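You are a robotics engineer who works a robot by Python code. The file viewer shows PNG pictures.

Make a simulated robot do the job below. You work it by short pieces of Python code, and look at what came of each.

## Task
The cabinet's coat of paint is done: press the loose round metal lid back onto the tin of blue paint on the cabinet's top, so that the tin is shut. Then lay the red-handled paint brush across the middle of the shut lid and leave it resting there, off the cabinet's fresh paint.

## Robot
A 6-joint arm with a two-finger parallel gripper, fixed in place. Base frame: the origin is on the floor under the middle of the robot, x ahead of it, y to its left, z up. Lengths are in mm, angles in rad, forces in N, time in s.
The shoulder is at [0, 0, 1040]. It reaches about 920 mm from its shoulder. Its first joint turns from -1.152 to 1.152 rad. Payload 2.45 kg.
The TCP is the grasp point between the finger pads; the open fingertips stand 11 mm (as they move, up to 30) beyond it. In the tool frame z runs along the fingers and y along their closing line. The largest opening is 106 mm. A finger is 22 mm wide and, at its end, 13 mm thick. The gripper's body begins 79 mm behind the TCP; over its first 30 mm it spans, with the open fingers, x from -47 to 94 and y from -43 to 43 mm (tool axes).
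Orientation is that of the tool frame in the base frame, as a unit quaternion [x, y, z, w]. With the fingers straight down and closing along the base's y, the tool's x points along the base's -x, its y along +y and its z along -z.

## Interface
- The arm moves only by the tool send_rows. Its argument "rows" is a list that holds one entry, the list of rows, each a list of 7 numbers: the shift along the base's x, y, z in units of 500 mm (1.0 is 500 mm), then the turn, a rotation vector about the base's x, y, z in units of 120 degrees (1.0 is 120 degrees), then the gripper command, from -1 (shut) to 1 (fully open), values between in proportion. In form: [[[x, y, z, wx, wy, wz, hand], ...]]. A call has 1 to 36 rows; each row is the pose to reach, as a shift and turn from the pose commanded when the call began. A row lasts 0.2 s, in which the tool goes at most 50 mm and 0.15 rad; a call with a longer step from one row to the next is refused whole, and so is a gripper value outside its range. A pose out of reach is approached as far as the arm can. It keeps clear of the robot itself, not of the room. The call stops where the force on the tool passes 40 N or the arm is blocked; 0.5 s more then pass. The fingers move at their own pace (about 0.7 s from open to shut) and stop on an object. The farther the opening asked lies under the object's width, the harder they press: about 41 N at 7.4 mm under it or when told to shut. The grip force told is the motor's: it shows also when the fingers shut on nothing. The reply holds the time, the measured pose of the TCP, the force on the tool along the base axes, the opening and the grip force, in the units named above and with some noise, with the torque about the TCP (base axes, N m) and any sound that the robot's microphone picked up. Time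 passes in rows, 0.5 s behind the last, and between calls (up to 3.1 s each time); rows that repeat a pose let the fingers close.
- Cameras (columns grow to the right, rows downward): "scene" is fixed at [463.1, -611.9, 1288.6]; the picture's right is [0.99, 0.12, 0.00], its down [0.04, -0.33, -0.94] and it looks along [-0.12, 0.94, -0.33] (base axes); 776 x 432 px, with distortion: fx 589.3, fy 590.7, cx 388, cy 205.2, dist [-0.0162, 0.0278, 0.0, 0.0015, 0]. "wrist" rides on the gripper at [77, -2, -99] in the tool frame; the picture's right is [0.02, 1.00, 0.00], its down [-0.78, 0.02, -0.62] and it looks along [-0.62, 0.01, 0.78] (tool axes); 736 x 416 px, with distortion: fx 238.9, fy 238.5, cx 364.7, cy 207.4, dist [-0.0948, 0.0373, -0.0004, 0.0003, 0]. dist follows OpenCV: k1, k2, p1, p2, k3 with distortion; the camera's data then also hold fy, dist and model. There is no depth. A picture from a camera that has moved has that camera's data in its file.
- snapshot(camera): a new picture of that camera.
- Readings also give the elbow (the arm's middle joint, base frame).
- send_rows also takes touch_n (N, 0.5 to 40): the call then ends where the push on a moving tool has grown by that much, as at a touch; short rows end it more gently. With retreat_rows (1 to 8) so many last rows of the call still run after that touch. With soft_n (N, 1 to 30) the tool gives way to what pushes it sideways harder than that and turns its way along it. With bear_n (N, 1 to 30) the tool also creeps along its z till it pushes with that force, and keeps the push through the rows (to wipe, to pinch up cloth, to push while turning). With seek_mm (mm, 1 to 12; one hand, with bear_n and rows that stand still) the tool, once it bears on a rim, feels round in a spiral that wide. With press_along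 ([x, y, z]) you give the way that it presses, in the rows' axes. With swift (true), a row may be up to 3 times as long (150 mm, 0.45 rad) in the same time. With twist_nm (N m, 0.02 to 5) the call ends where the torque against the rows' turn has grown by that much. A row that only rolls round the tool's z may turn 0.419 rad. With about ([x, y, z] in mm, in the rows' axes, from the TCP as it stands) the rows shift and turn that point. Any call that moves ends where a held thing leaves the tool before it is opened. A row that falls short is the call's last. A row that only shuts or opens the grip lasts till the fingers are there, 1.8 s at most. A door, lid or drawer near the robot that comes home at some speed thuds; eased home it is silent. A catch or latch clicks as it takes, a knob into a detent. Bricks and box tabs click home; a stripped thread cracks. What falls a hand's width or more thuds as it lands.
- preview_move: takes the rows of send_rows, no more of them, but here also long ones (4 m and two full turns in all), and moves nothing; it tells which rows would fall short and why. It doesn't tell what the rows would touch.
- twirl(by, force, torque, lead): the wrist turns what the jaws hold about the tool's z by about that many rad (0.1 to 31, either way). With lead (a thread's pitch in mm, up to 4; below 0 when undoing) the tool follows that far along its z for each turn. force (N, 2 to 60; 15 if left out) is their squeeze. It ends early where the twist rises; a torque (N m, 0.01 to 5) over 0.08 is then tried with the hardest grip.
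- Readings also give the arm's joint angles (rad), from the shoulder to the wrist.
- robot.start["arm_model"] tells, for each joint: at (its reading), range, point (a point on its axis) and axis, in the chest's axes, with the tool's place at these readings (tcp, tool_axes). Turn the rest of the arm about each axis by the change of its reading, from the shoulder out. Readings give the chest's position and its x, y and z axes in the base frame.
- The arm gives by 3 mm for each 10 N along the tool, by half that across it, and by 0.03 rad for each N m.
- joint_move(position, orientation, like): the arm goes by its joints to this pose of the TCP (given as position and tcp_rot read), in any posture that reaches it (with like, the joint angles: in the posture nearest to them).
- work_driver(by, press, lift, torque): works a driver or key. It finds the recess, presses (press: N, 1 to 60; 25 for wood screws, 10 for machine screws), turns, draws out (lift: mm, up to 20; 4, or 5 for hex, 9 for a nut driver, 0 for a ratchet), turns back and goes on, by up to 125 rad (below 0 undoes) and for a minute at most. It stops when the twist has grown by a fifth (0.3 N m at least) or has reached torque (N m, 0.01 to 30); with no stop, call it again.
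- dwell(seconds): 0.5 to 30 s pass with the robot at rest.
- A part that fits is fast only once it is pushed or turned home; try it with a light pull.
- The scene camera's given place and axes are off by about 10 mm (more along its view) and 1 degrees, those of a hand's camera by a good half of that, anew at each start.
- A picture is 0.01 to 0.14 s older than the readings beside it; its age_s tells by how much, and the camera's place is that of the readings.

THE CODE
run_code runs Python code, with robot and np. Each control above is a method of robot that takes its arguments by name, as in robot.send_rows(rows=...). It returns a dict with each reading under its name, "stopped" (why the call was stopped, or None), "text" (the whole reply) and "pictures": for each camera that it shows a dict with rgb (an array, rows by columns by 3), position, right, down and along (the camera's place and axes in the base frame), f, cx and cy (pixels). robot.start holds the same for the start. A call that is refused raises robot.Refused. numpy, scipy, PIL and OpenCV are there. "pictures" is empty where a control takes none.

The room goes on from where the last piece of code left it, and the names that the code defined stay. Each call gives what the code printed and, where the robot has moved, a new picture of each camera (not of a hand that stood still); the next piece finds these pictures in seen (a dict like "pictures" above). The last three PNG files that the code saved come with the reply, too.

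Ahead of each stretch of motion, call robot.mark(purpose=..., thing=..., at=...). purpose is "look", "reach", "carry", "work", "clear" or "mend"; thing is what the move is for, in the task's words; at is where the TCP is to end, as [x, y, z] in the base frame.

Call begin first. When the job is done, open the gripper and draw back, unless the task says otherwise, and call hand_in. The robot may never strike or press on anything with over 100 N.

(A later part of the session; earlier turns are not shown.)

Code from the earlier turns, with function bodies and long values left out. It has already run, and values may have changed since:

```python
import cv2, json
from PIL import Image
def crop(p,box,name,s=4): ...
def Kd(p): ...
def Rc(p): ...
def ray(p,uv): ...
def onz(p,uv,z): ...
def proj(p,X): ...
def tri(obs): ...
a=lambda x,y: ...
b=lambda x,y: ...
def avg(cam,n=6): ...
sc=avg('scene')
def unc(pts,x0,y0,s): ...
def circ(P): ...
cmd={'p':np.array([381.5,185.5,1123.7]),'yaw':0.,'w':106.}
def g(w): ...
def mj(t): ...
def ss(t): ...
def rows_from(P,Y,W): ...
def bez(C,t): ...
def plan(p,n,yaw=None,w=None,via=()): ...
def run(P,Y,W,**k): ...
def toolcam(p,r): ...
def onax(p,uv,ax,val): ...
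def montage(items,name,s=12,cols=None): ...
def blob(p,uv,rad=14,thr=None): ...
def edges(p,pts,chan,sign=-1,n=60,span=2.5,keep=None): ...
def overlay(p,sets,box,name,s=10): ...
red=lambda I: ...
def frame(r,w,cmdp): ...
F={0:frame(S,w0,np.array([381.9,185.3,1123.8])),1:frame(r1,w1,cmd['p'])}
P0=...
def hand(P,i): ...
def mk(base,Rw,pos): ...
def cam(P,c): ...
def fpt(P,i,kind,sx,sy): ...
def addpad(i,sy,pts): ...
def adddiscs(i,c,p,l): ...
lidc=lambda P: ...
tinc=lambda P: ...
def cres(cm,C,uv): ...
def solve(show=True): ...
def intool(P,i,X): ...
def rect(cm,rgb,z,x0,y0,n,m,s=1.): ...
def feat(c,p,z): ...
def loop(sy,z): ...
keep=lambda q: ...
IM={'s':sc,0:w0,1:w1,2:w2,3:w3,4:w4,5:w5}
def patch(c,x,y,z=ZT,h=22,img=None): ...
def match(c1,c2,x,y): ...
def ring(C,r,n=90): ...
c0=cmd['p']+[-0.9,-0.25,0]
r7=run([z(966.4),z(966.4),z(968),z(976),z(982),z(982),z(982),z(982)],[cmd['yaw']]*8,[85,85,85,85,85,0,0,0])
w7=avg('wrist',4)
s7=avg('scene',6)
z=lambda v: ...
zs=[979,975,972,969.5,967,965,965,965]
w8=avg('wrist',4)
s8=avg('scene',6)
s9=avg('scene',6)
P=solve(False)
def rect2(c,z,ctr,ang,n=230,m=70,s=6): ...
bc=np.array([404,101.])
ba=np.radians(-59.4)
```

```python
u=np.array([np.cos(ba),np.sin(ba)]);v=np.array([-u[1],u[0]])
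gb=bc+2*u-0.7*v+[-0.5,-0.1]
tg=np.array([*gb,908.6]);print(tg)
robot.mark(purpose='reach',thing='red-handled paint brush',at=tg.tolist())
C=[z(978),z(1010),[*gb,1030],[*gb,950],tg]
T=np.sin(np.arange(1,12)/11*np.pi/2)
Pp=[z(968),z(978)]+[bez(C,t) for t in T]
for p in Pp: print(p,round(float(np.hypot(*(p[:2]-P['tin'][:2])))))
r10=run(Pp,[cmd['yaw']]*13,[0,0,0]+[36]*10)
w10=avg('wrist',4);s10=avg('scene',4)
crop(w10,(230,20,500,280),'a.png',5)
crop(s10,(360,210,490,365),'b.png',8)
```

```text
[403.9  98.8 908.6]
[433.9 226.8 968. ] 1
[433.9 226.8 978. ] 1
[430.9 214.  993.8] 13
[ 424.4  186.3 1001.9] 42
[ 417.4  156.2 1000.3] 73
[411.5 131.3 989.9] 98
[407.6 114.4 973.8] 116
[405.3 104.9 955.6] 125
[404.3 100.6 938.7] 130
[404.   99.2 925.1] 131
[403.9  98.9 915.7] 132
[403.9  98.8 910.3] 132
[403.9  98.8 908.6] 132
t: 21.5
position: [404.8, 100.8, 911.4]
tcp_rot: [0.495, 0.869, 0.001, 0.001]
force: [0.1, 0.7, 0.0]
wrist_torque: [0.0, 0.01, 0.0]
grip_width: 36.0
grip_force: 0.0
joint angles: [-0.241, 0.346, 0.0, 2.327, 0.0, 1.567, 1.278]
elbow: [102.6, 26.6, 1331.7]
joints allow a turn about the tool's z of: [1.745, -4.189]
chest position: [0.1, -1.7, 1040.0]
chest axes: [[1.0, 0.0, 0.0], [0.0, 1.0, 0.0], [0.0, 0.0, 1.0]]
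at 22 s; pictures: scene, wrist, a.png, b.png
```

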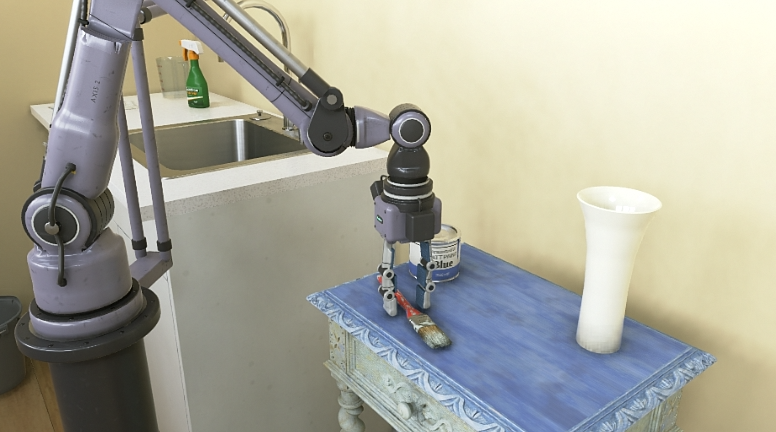

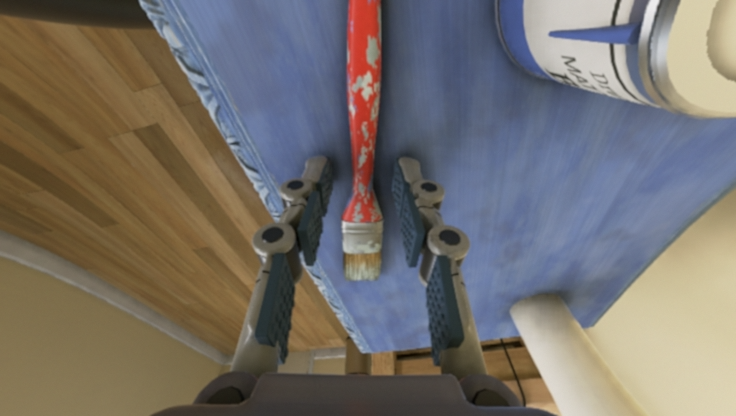

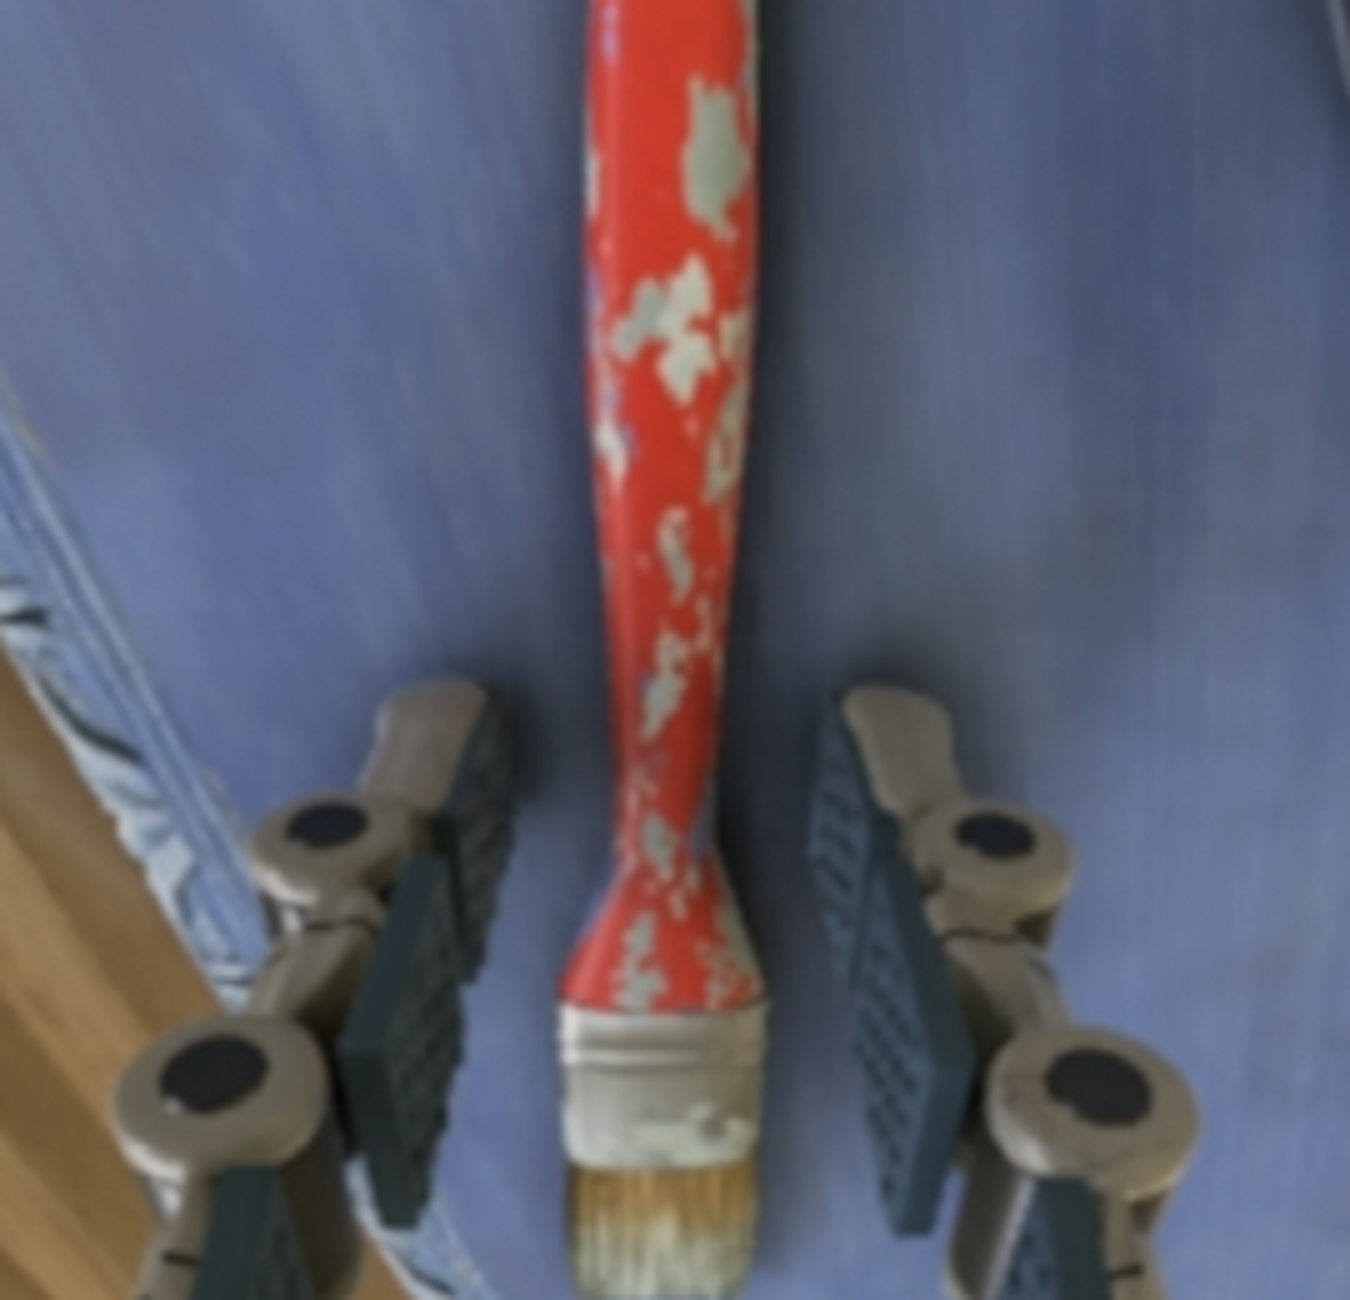

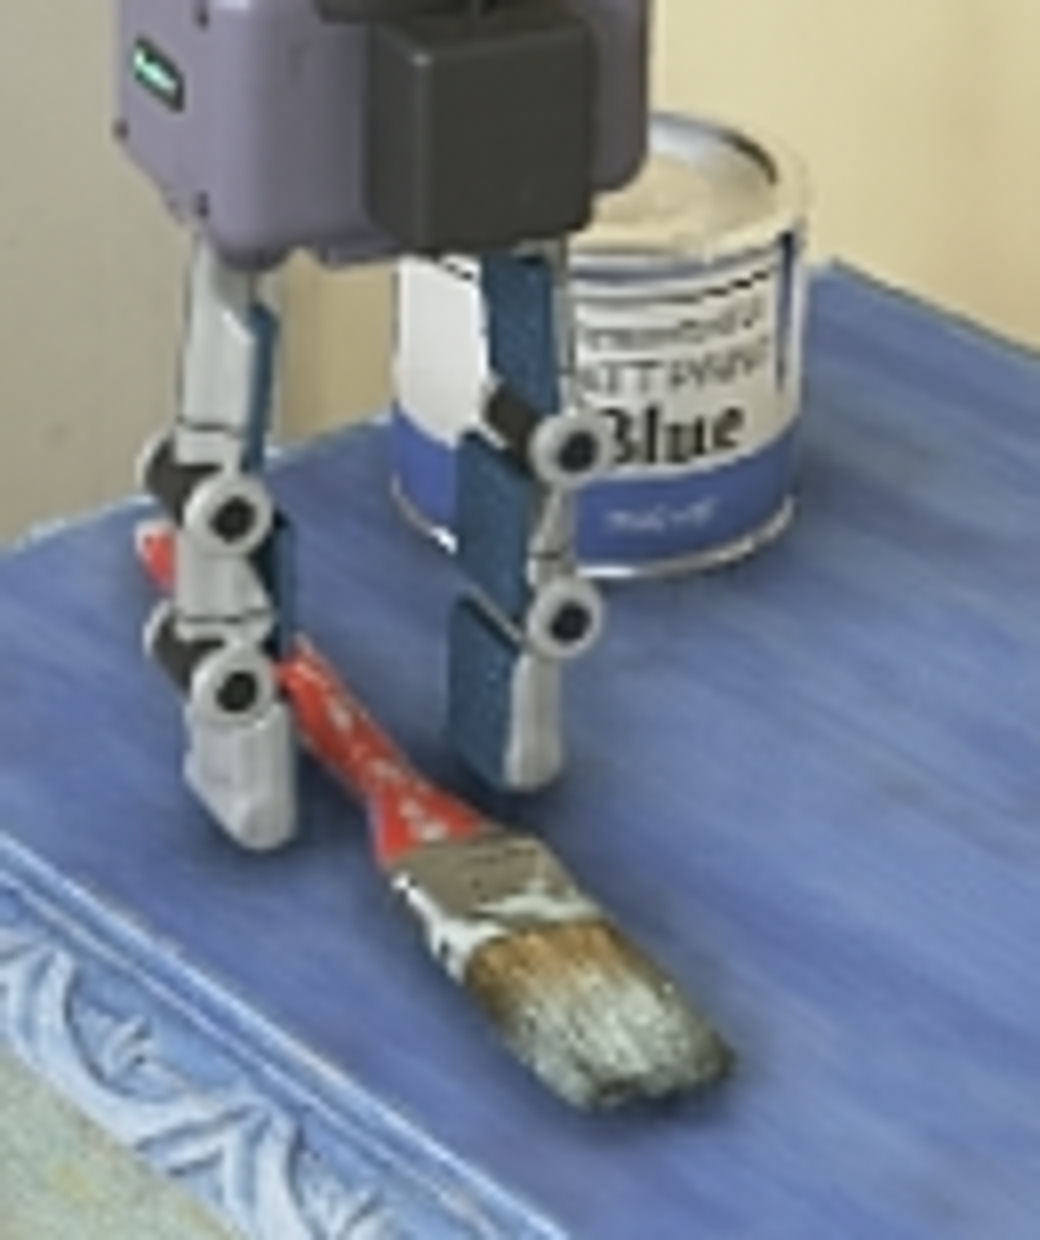

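```python
F[10]=frame(r10,w10,np.array(r10['position']));IM[10]=w10;P0['zt10']=([30],2);P0['ht10']=([0,0,0],.8)
adddiscs(10,10,w10,unc([(325,824),(993,835),(212,1073),(1098,1085)],230,20,5))
adddiscs(10,'s',s10,unc([(237,691),(568,622),(231,517),(574,451)],360,210,8))
P=solve(False);print(P['zt10'],hand(P,10)[1],'tip z',hand(P,10)[1][2]-P['zt10'])
for nme,a_,b_ in[('blot',(716,155),(181,527)),('neck',(658,845),(238,812))]:
    print(nme,tri([(cam(P,10),unc([a_],230,20,5)),(cam(P,7),unc([b_],230,60,5))]))
print('ferrule',tri([(cam(P,10),unc([(664,1012)],230,20,5)),(cam(P,'s'),unc([(440,842)],360,210,8))]))
Image.fromarray(np.vstack([rect2(c,882,bc,ba) for c in('s',10,7)])).save('a.png')
crop(w10,(480,0,736,140),'b.png',5)
```

```text
reading [404.8, 100.8, 911.4] from cam [404.5  98.7 909.6] cmd [404.8 100.8 911.4] drot mrad [-3.  -1.4  0.1]
dd -1 [295.  184.6] 116
dd 1 [428.6 186.7] 115
dm -1 [272.4 234.2] 251
dm 1 [449.4 237. ] 255
dd -1 [389.3 296.1] 17
dd 1 [430.7 287.4] 15
dm -1 [388.7 274.5] 17
dm 1 [431.7 266.1] 15
[0.47, 0.95, 0.25, 0.23, 0.35, 0.37, 0.41, 0.91, 0.64, 0.27, 0.54, 0.19, 0.3, 0.39, 0.59, 0.0, 0.01]
[30.] [404.3  99.4 910.1] tip z [880.1]
blot (array([375.3, 155.4, 883.9]), [np.float64(0.3), np.float64(0.3)])
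neck (array([407.4,  92.6, 883.5]), [np.float64(0.9), np.float64(0.9)])
ferrule (array([419.4,  72.1, 887. ]), [np.float64(1.6), np.float64(1.6)])
at 22 s; pictures: a.png, b.png
```

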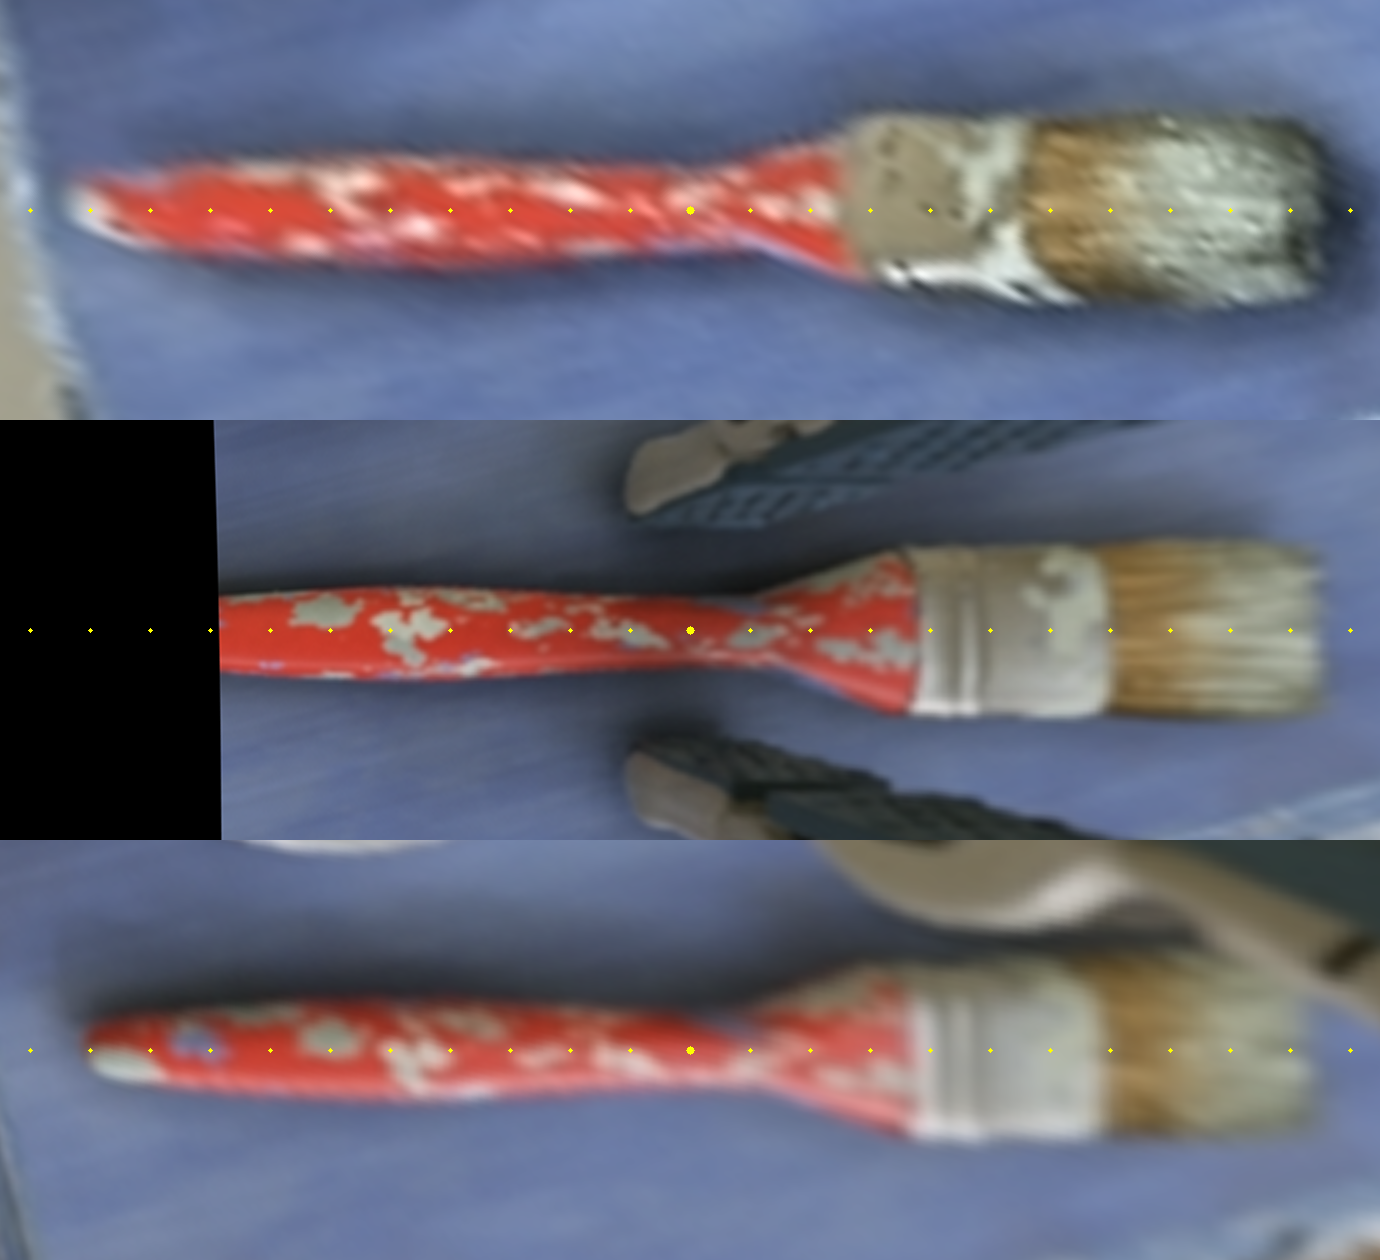

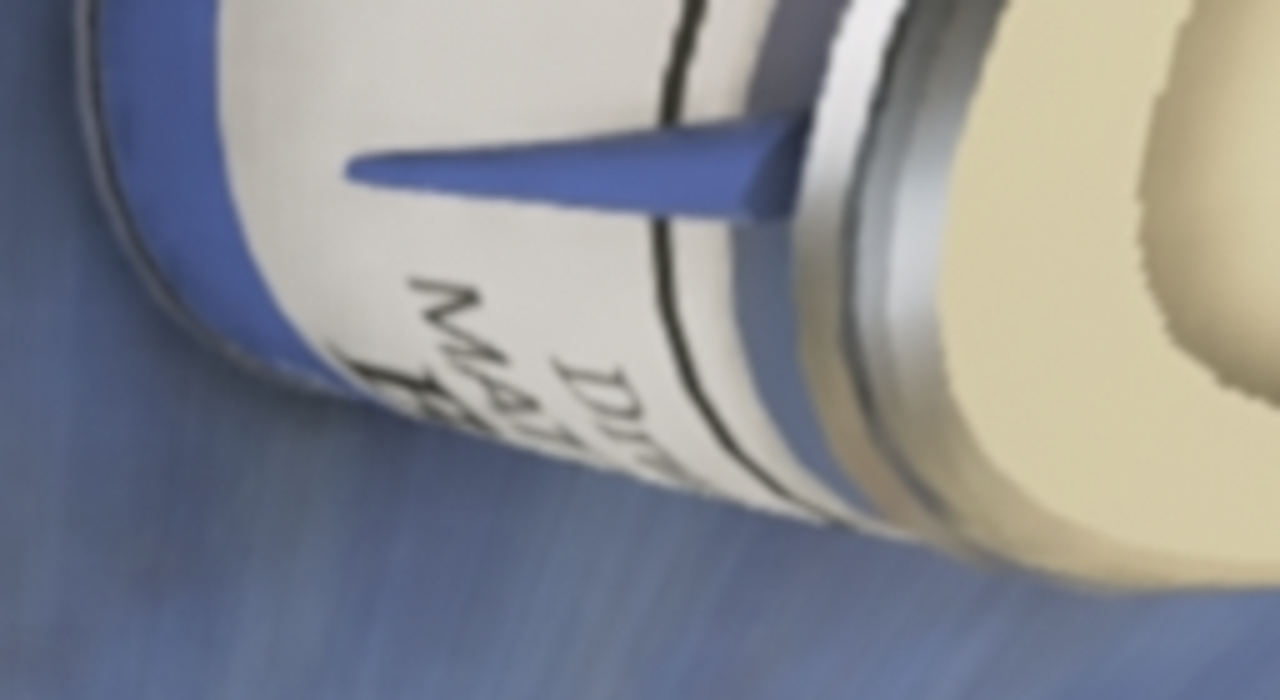

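```python
tg=cmd['p']+[0.2,0,-2]
robot.mark(purpose='reach',thing='red-handled paint brush',at=[404.3,99.4,908.1])
r11=run([tg]*5,[cmd['yaw']]*5,[30,17,5,5,5])
w11=avg('wrist',4);s11=avg('scene',4)
crop(w11,(230,20,500,280),'a.png',5)
crop(s11,(360,210,490,365),'b.png',8)
```

```text
t: 23.0
position: [405.2, 98.7, 907.9]
tcp_rot: [0.495, 0.869, 0.001, 0.0]
force: [-0.2, -0.6, -0.5]
mean force: [0.12, 0.08, -0.03]
wrist_torque: [-0.01, 0.01, -0.05]
grip_width: 13.0
grip_force: 32.0
joint angles: [-0.239, 0.353, 0.0, 2.334, 0.0, 1.566, 1.278]
elbow: [104.4, 26.9, 1331.9]
joints allow a turn about the tool's z of: [1.745, -4.189]
chest position: [0.1, -1.7, 1040.0]
chest axes: [[1.0, 0.0, 0.0], [0.0, 1.0, 0.0], [0.0, 0.0, 1.0]]
at 23 s; pictures: scene, wrist, a.png, b.png
```

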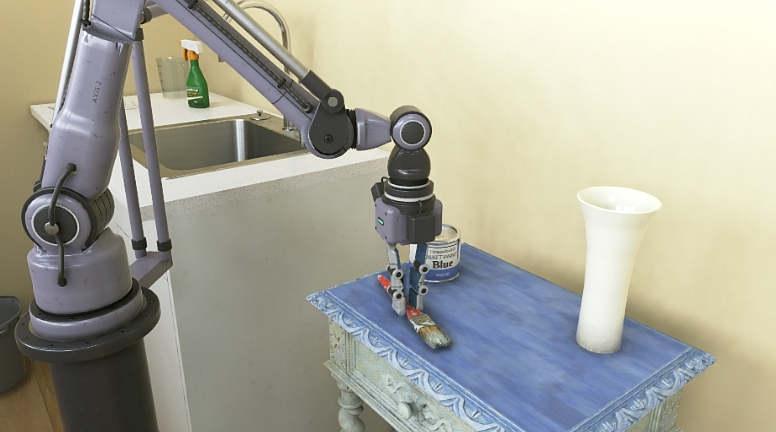

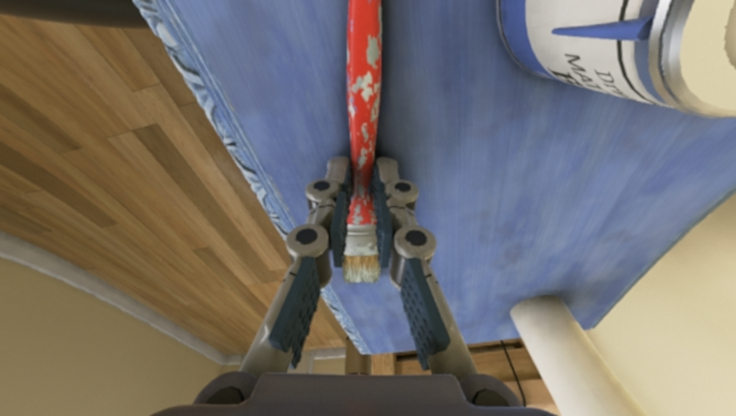

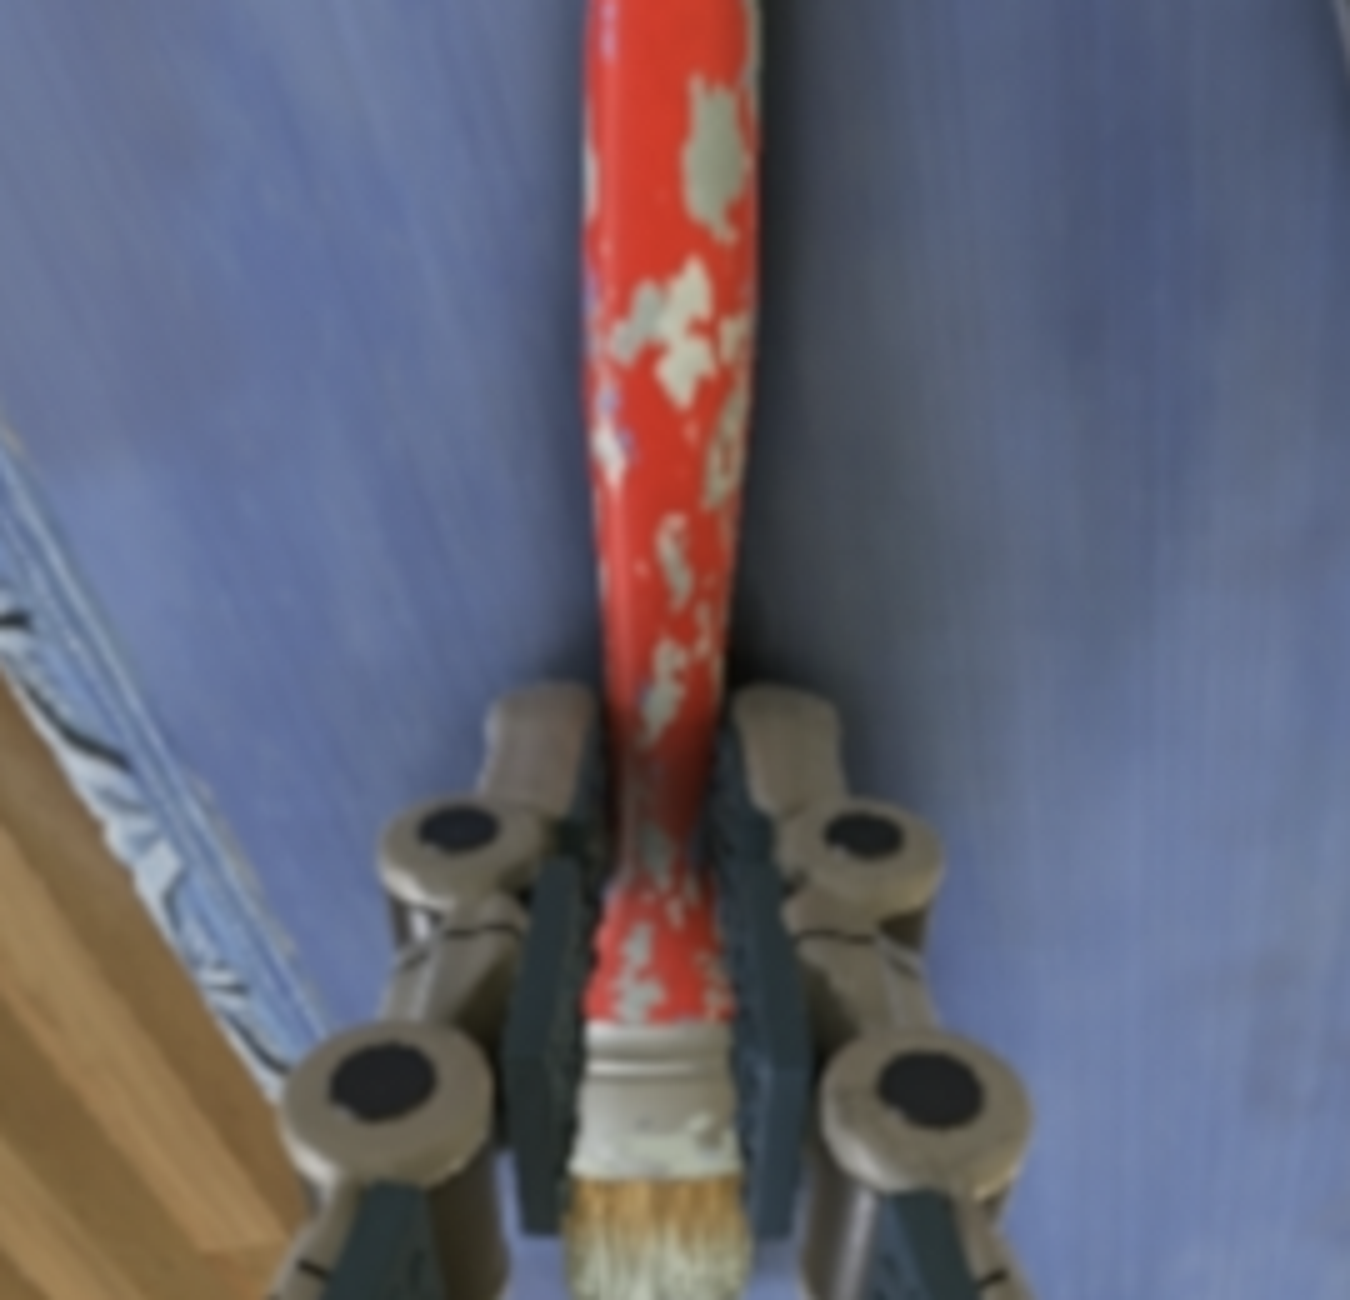

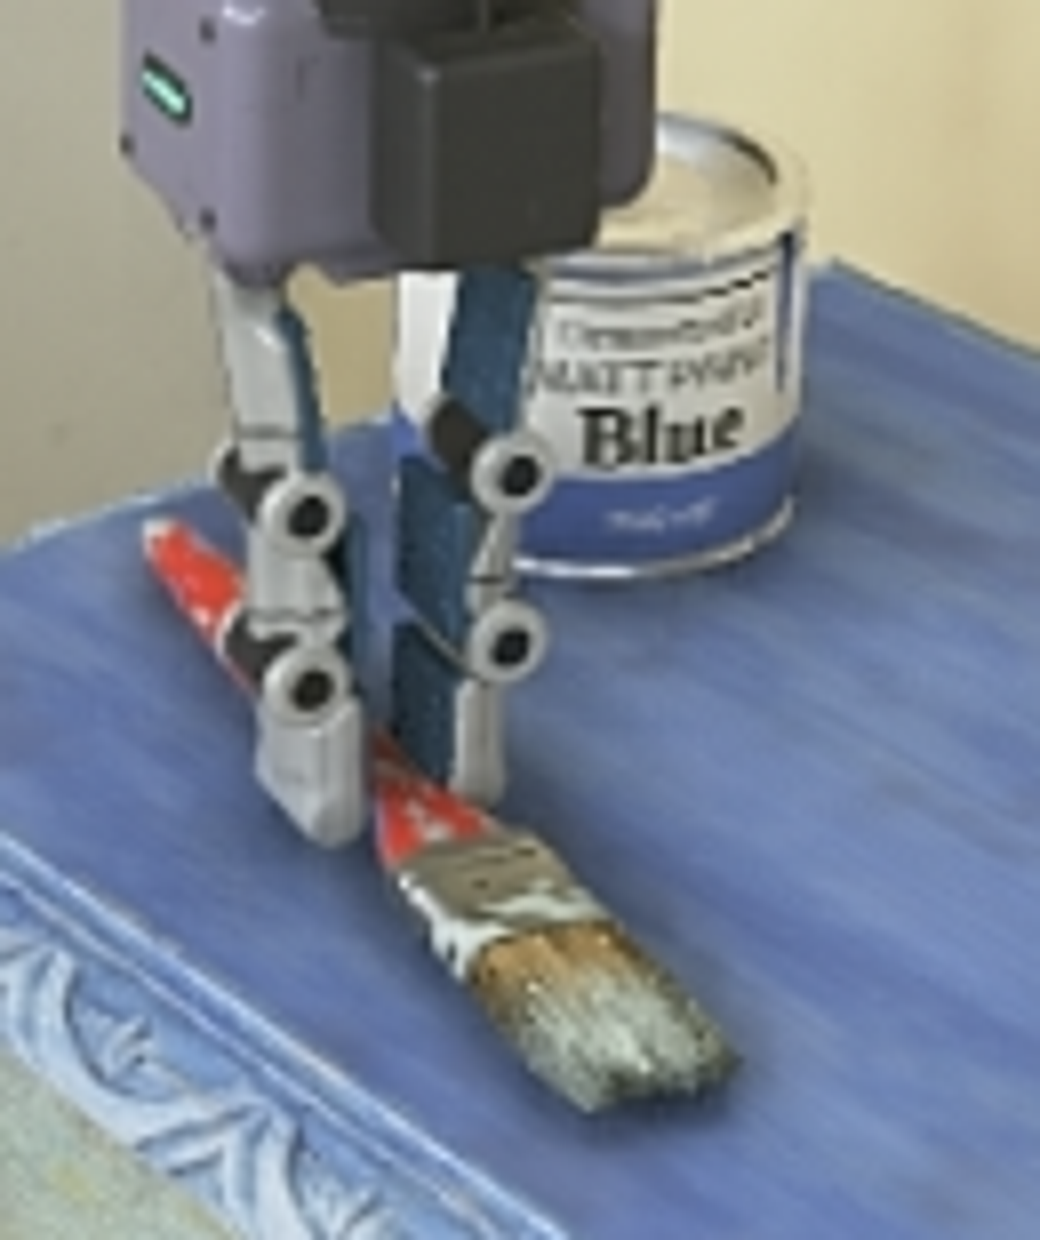

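```python
pb=P['tin'][:2]-12.3*u+[-0.6,-0.1]
tg=np.array([*pb,983])
pl=plan(tg,13,via=[cmd['p']+[0,0,100],cmd['p']+[0,0,105],[*pb,1025]])
for p in pl[0]: print(p,round(float((P['tin'][:2]-p[:2])@v)))
robot.mark(purpose='carry',thing='red-handled paint brush',at=[*pb.tolist(),975.5])
r12=run(*pl)
w12=avg('wrist',4);s12=avg('scene',4)
crop(w12,(230,20,500,300),'a.png',5)
crop(s12,(375,160,505,300),'b.png',8)
```

```text
[404.1  98.8 913.2] 92
[404.1  99.  929.9] 92
[404.3 100.1 951.2] 91
[405.  104.1 972.2] 88
[406.7 113.8 989.4] 82
[ 409.7  130.9 1001.4] 71
[ 413.8  154.7 1008. ] 55
[ 418.5  181.7 1009.4] 37
[ 422.9  206.6 1006.5] 21
[ 426.   224.7 1000.2] 9
[427.7 234.2 992.4] 3
[428.2 237.1 985.7] 1
[428.2 237.3 983. ] 1
t: 25.9
position: [429.3, 236.4, 982.0]
tcp_rot: [0.496, 0.868, 0.001, 0.001]
force: [0.7, -0.2, 0.5]
wrist_torque: [0.0, 0.01, -0.01]
grip_width: 13.0
grip_force: 31.4
joint angles: [-0.506, 0.415, 0.0, 1.991, 0.0, 1.567, 1.543]
elbow: [109.7, 62.8, 1325.1]
joints allow a turn about the tool's z of: [1.396, -4.538]
chest position: [0.1, -1.7, 1040.0]
chest axes: [[1.0, 0.0, 0.0], [0.0, 1.0, 0.0], [0.0, 0.0, 1.0]]
at 26 s; pictures: scene, wrist, a.png, b.png
```

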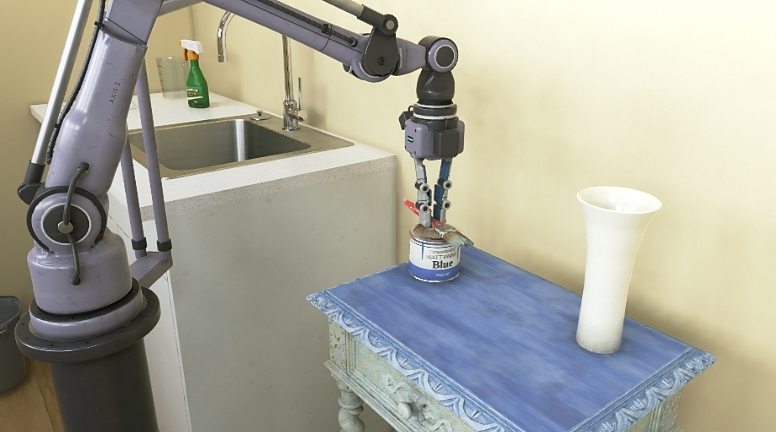

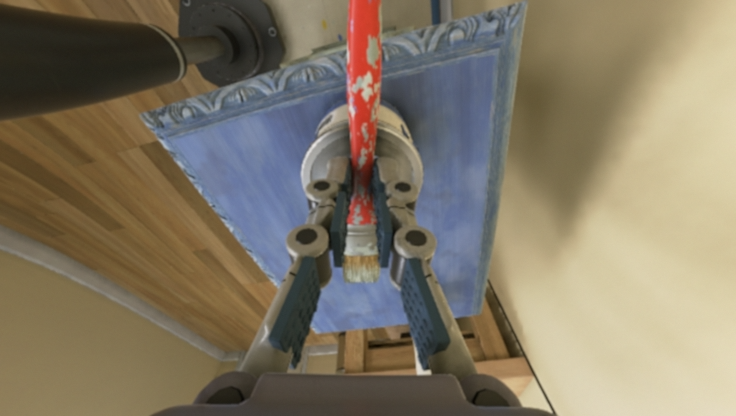

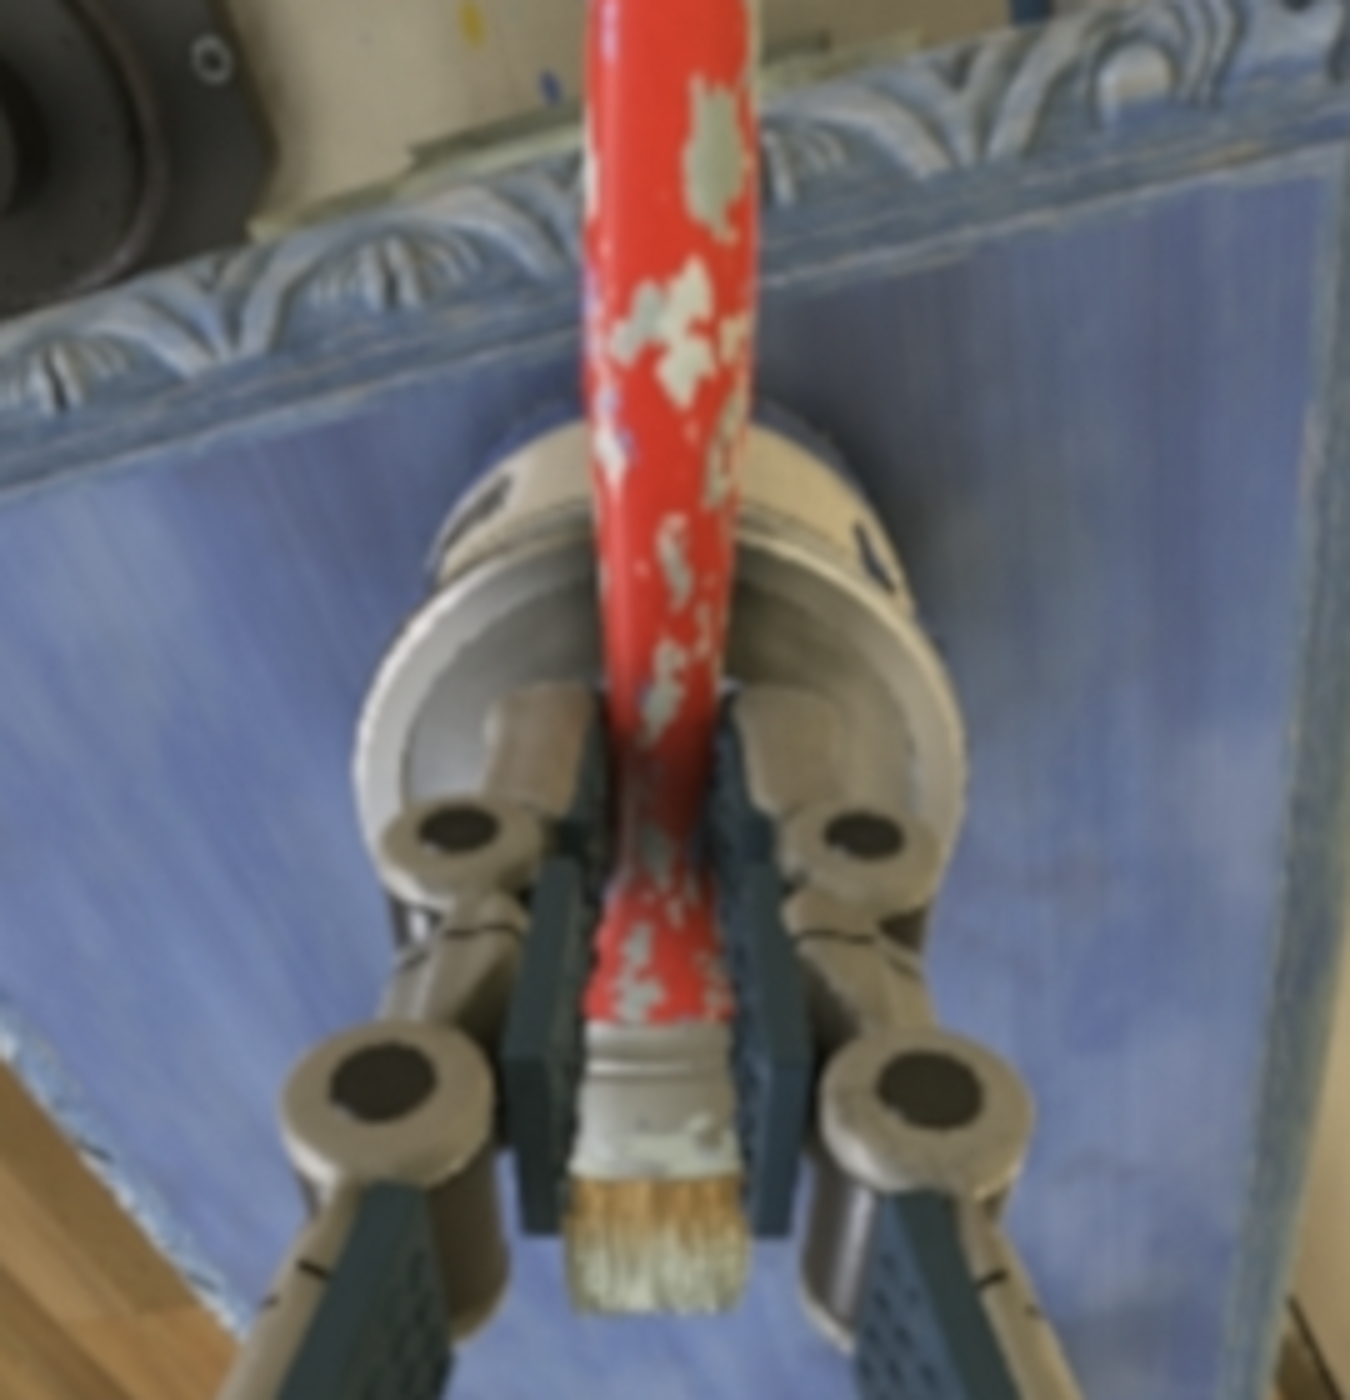

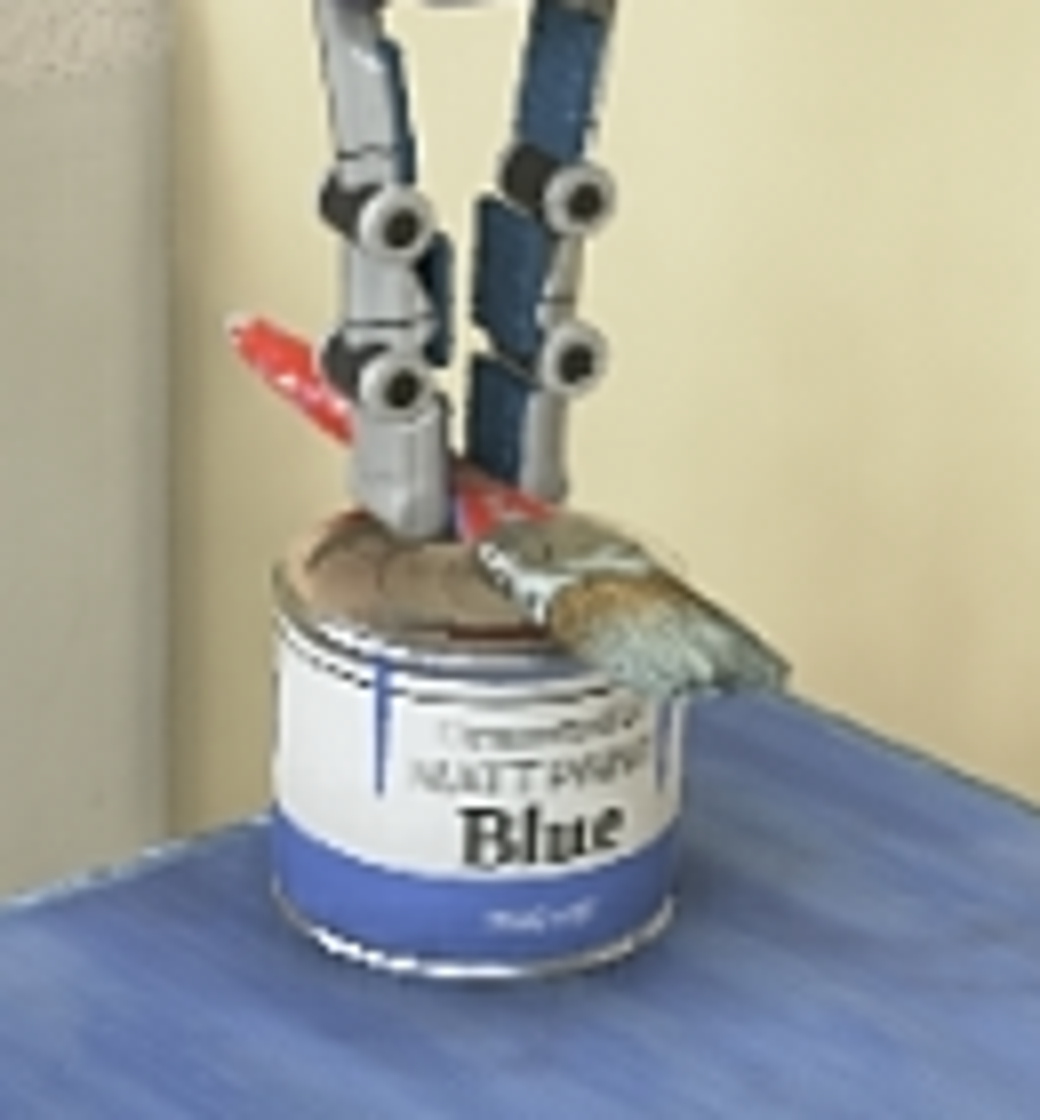

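```python
c1=cmd['p'].copy()
robot.mark(purpose='carry',thing='red-handled paint brush',at=[*pb.tolist(),975.5])
Pp=[c1+[0,0,-d] for d in(2.5,4.5,6,7,8,9,10,11,12)]
r13=run(Pp,[cmd['yaw']]*9,[5]*9,touch_n=2)
w13=avg('wrist',3);s13=avg('scene',4)
crop(w13,(230,20,500,300),'a.png',4)
crop(s13,(375,160,505,300),'b.png',8)
```

```text
t: 27.8
position: [428.5, 236.7, 975.2]
tcp_rot: [0.496, 0.868, 0.001, 0.001]
force: [-0.7, 0.2, 0.4]
wrist_torque: [0.01, 0.0, -0.03]
grip_width: 13.0
grip_force: 31.3
joint angles: [-0.506, 0.426, 0.0, 2.011, 0.0, 1.567, 1.543]
elbow: [111.0, 60.1, 1325.2]
joints allow a turn about the tool's z of: [1.396, -4.538]
chest position: [0.1, -1.7, 1040.0]
chest axes: [[1.0, 0.0, 0.0], [0.0, 1.0, 0.0], [0.0, 0.0, 1.0]]
stopped in row 7: the force on the tool changed by as much as was asked; the commanded pose now lies on the row's line, as far along as the tool got
at 28 s; pictures: scene, wrist, a.png, b.png
```

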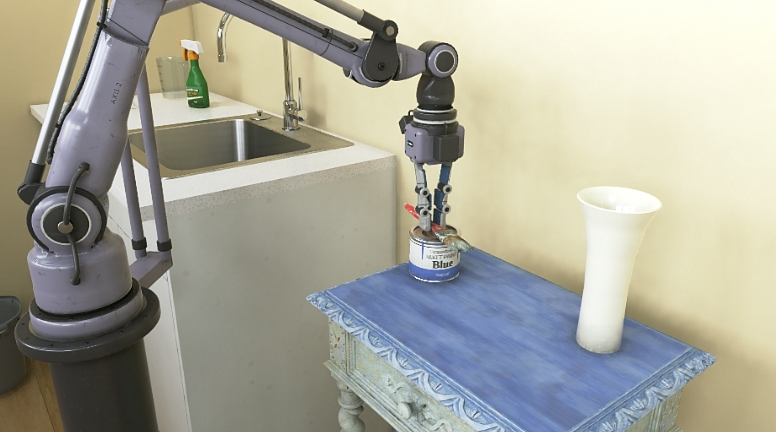

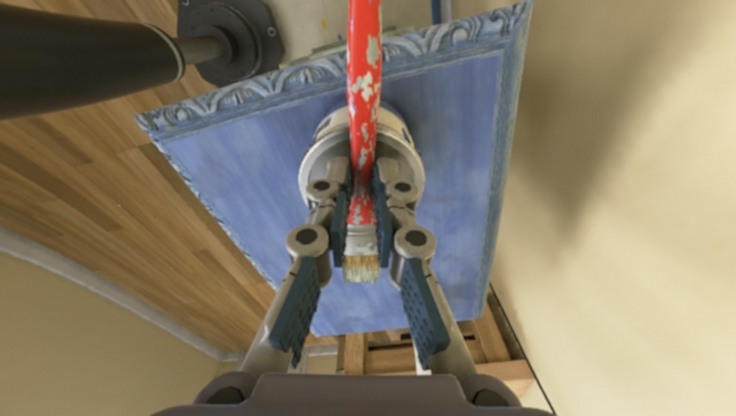

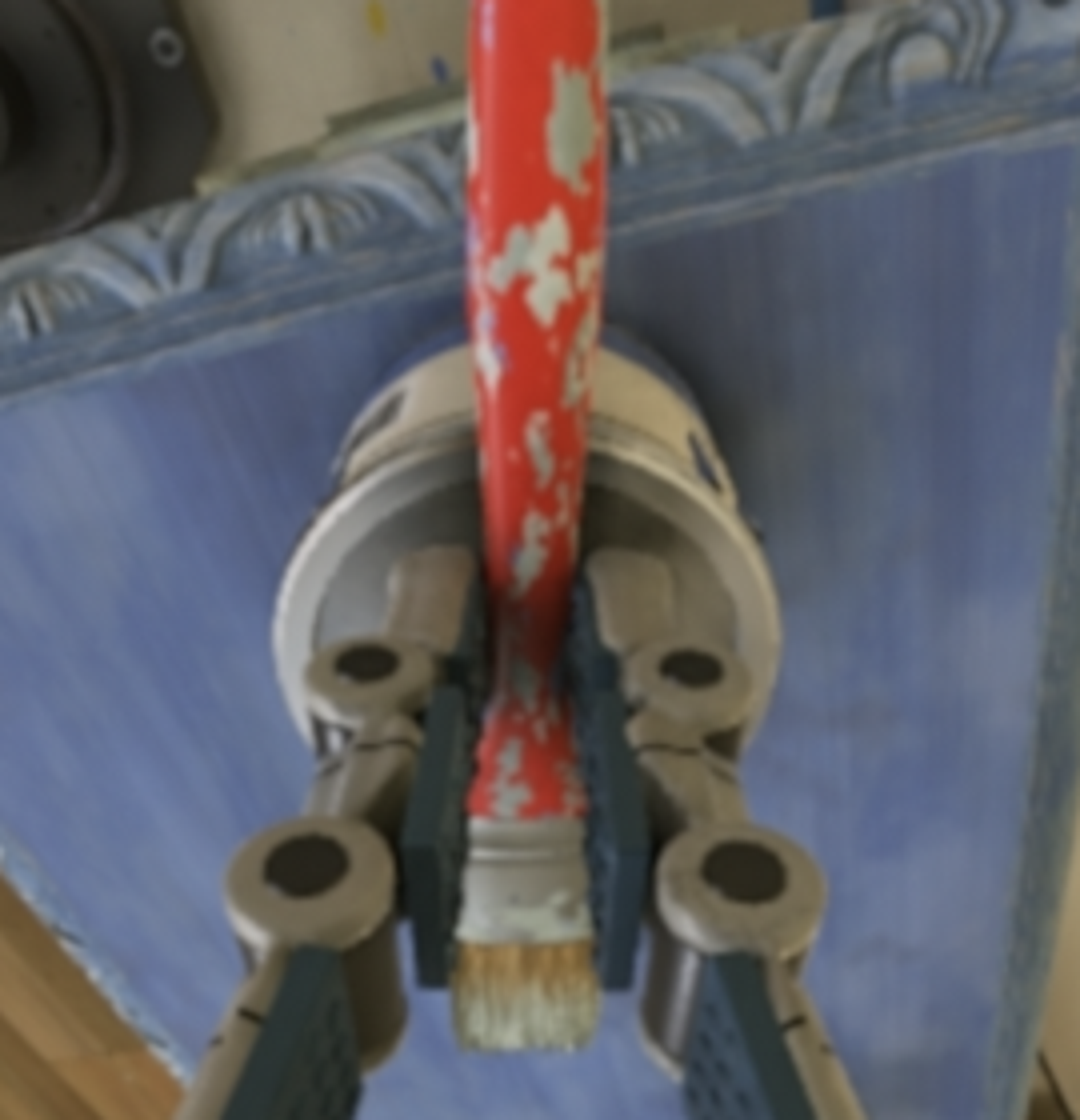

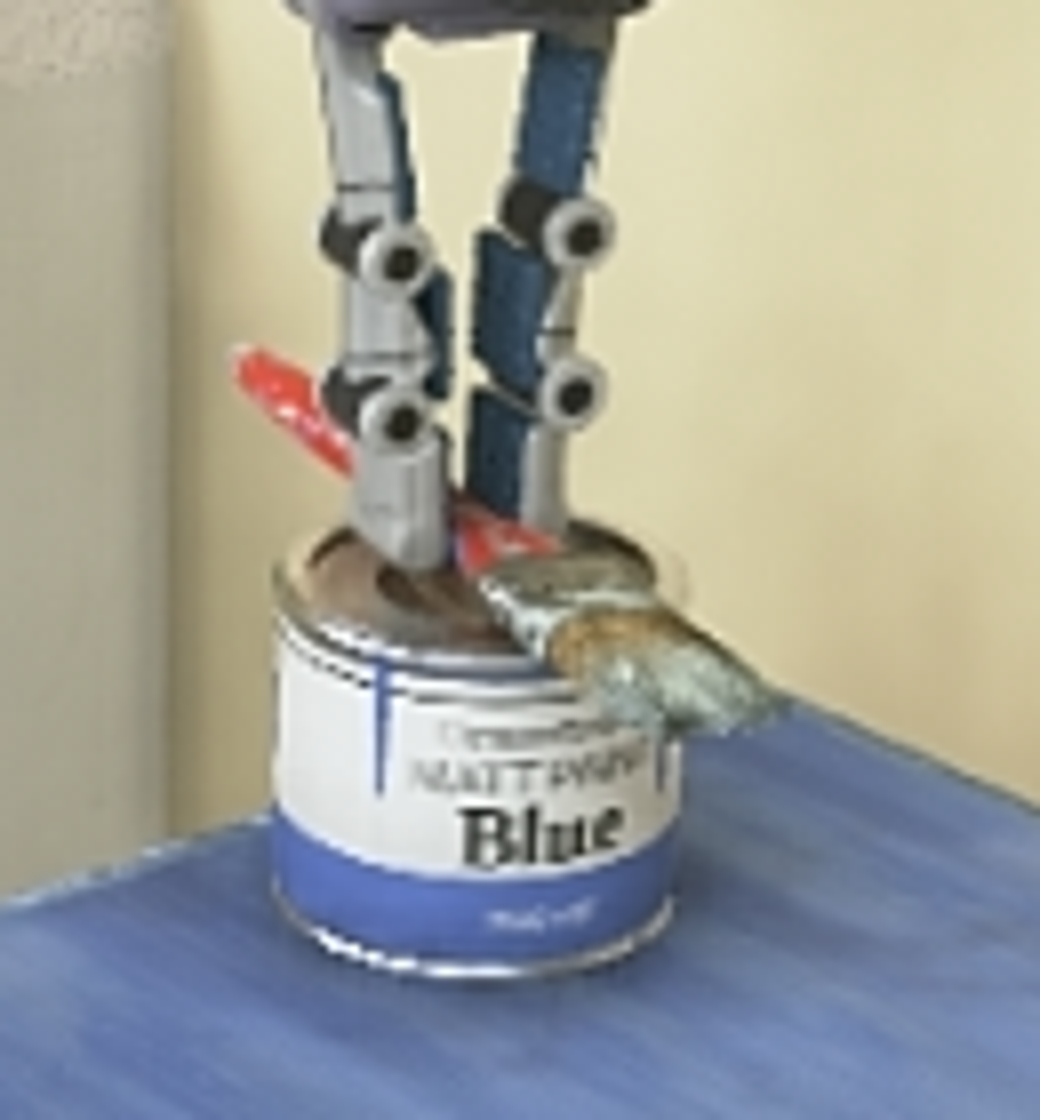

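```python
c1=cmd['p'].copy();tg=c1+[-8,0,125]
robot.mark(purpose='clear',thing='red-handled paint brush',at=tg.tolist())
Pp,Yy,Ww=plan(tg,7,w=106,via=[c1+[0,0,60]])
r14=run([c1]*3+Pp,[cmd['yaw']]*10,[16,24,38,52,70,88]+[106]*4)
w14=avg('wrist',4);s14=avg('scene',4)
F[14]=frame(r14,w14,np.array(r14['position']));IM[14]=w14;P['hr14']=np.zeros(3);P['ht14']=np.zeros(3)
Image.fromarray(rect2(14,946,P['tin'][:2],ba,n=250,m=110,s=5)).save('a.png')
crop(s14,(375,170,505,300),'b.png',8)
Image.fromarray(np.clip(np.abs(s14['rgb'].astype(int)-sc['rgb'])*3,0,255).astype(np.uint8)).save('c.png')
```

```text
t: 31.1
position: [420.8, 237.9, 1101.1]
tcp_rot: [0.496, 0.868, 0.001, 0.002]
force: [-0.8, -0.5, 0.4]
wrist_torque: [-0.03, -0.01, -0.01]
grip_width: 106.2
grip_force: 0.0
joint angles: [-0.513, 0.305, 0.0, 1.609, 0.0, 1.567, 1.552]
elbow: [80.6, 45.7, 1339.8]
joints allow a turn about the tool's z of: [1.396, -4.538]
chest position: [0.1, -1.7, 1040.0]
chest axes: [[1.0, 0.0, 0.0], [0.0, 1.0, 0.0], [0.0, 0.0, 1.0]]
reading [420.8, 237.9, 1101.1] from cam [ 421.1  236.1 1101.5] cmd [ 420.8  237.9 1101.1] drot mrad [-1.6  0.3 -3.8]
at 31 s; pictures: scene, wrist, a.png, b.png, c.png
```

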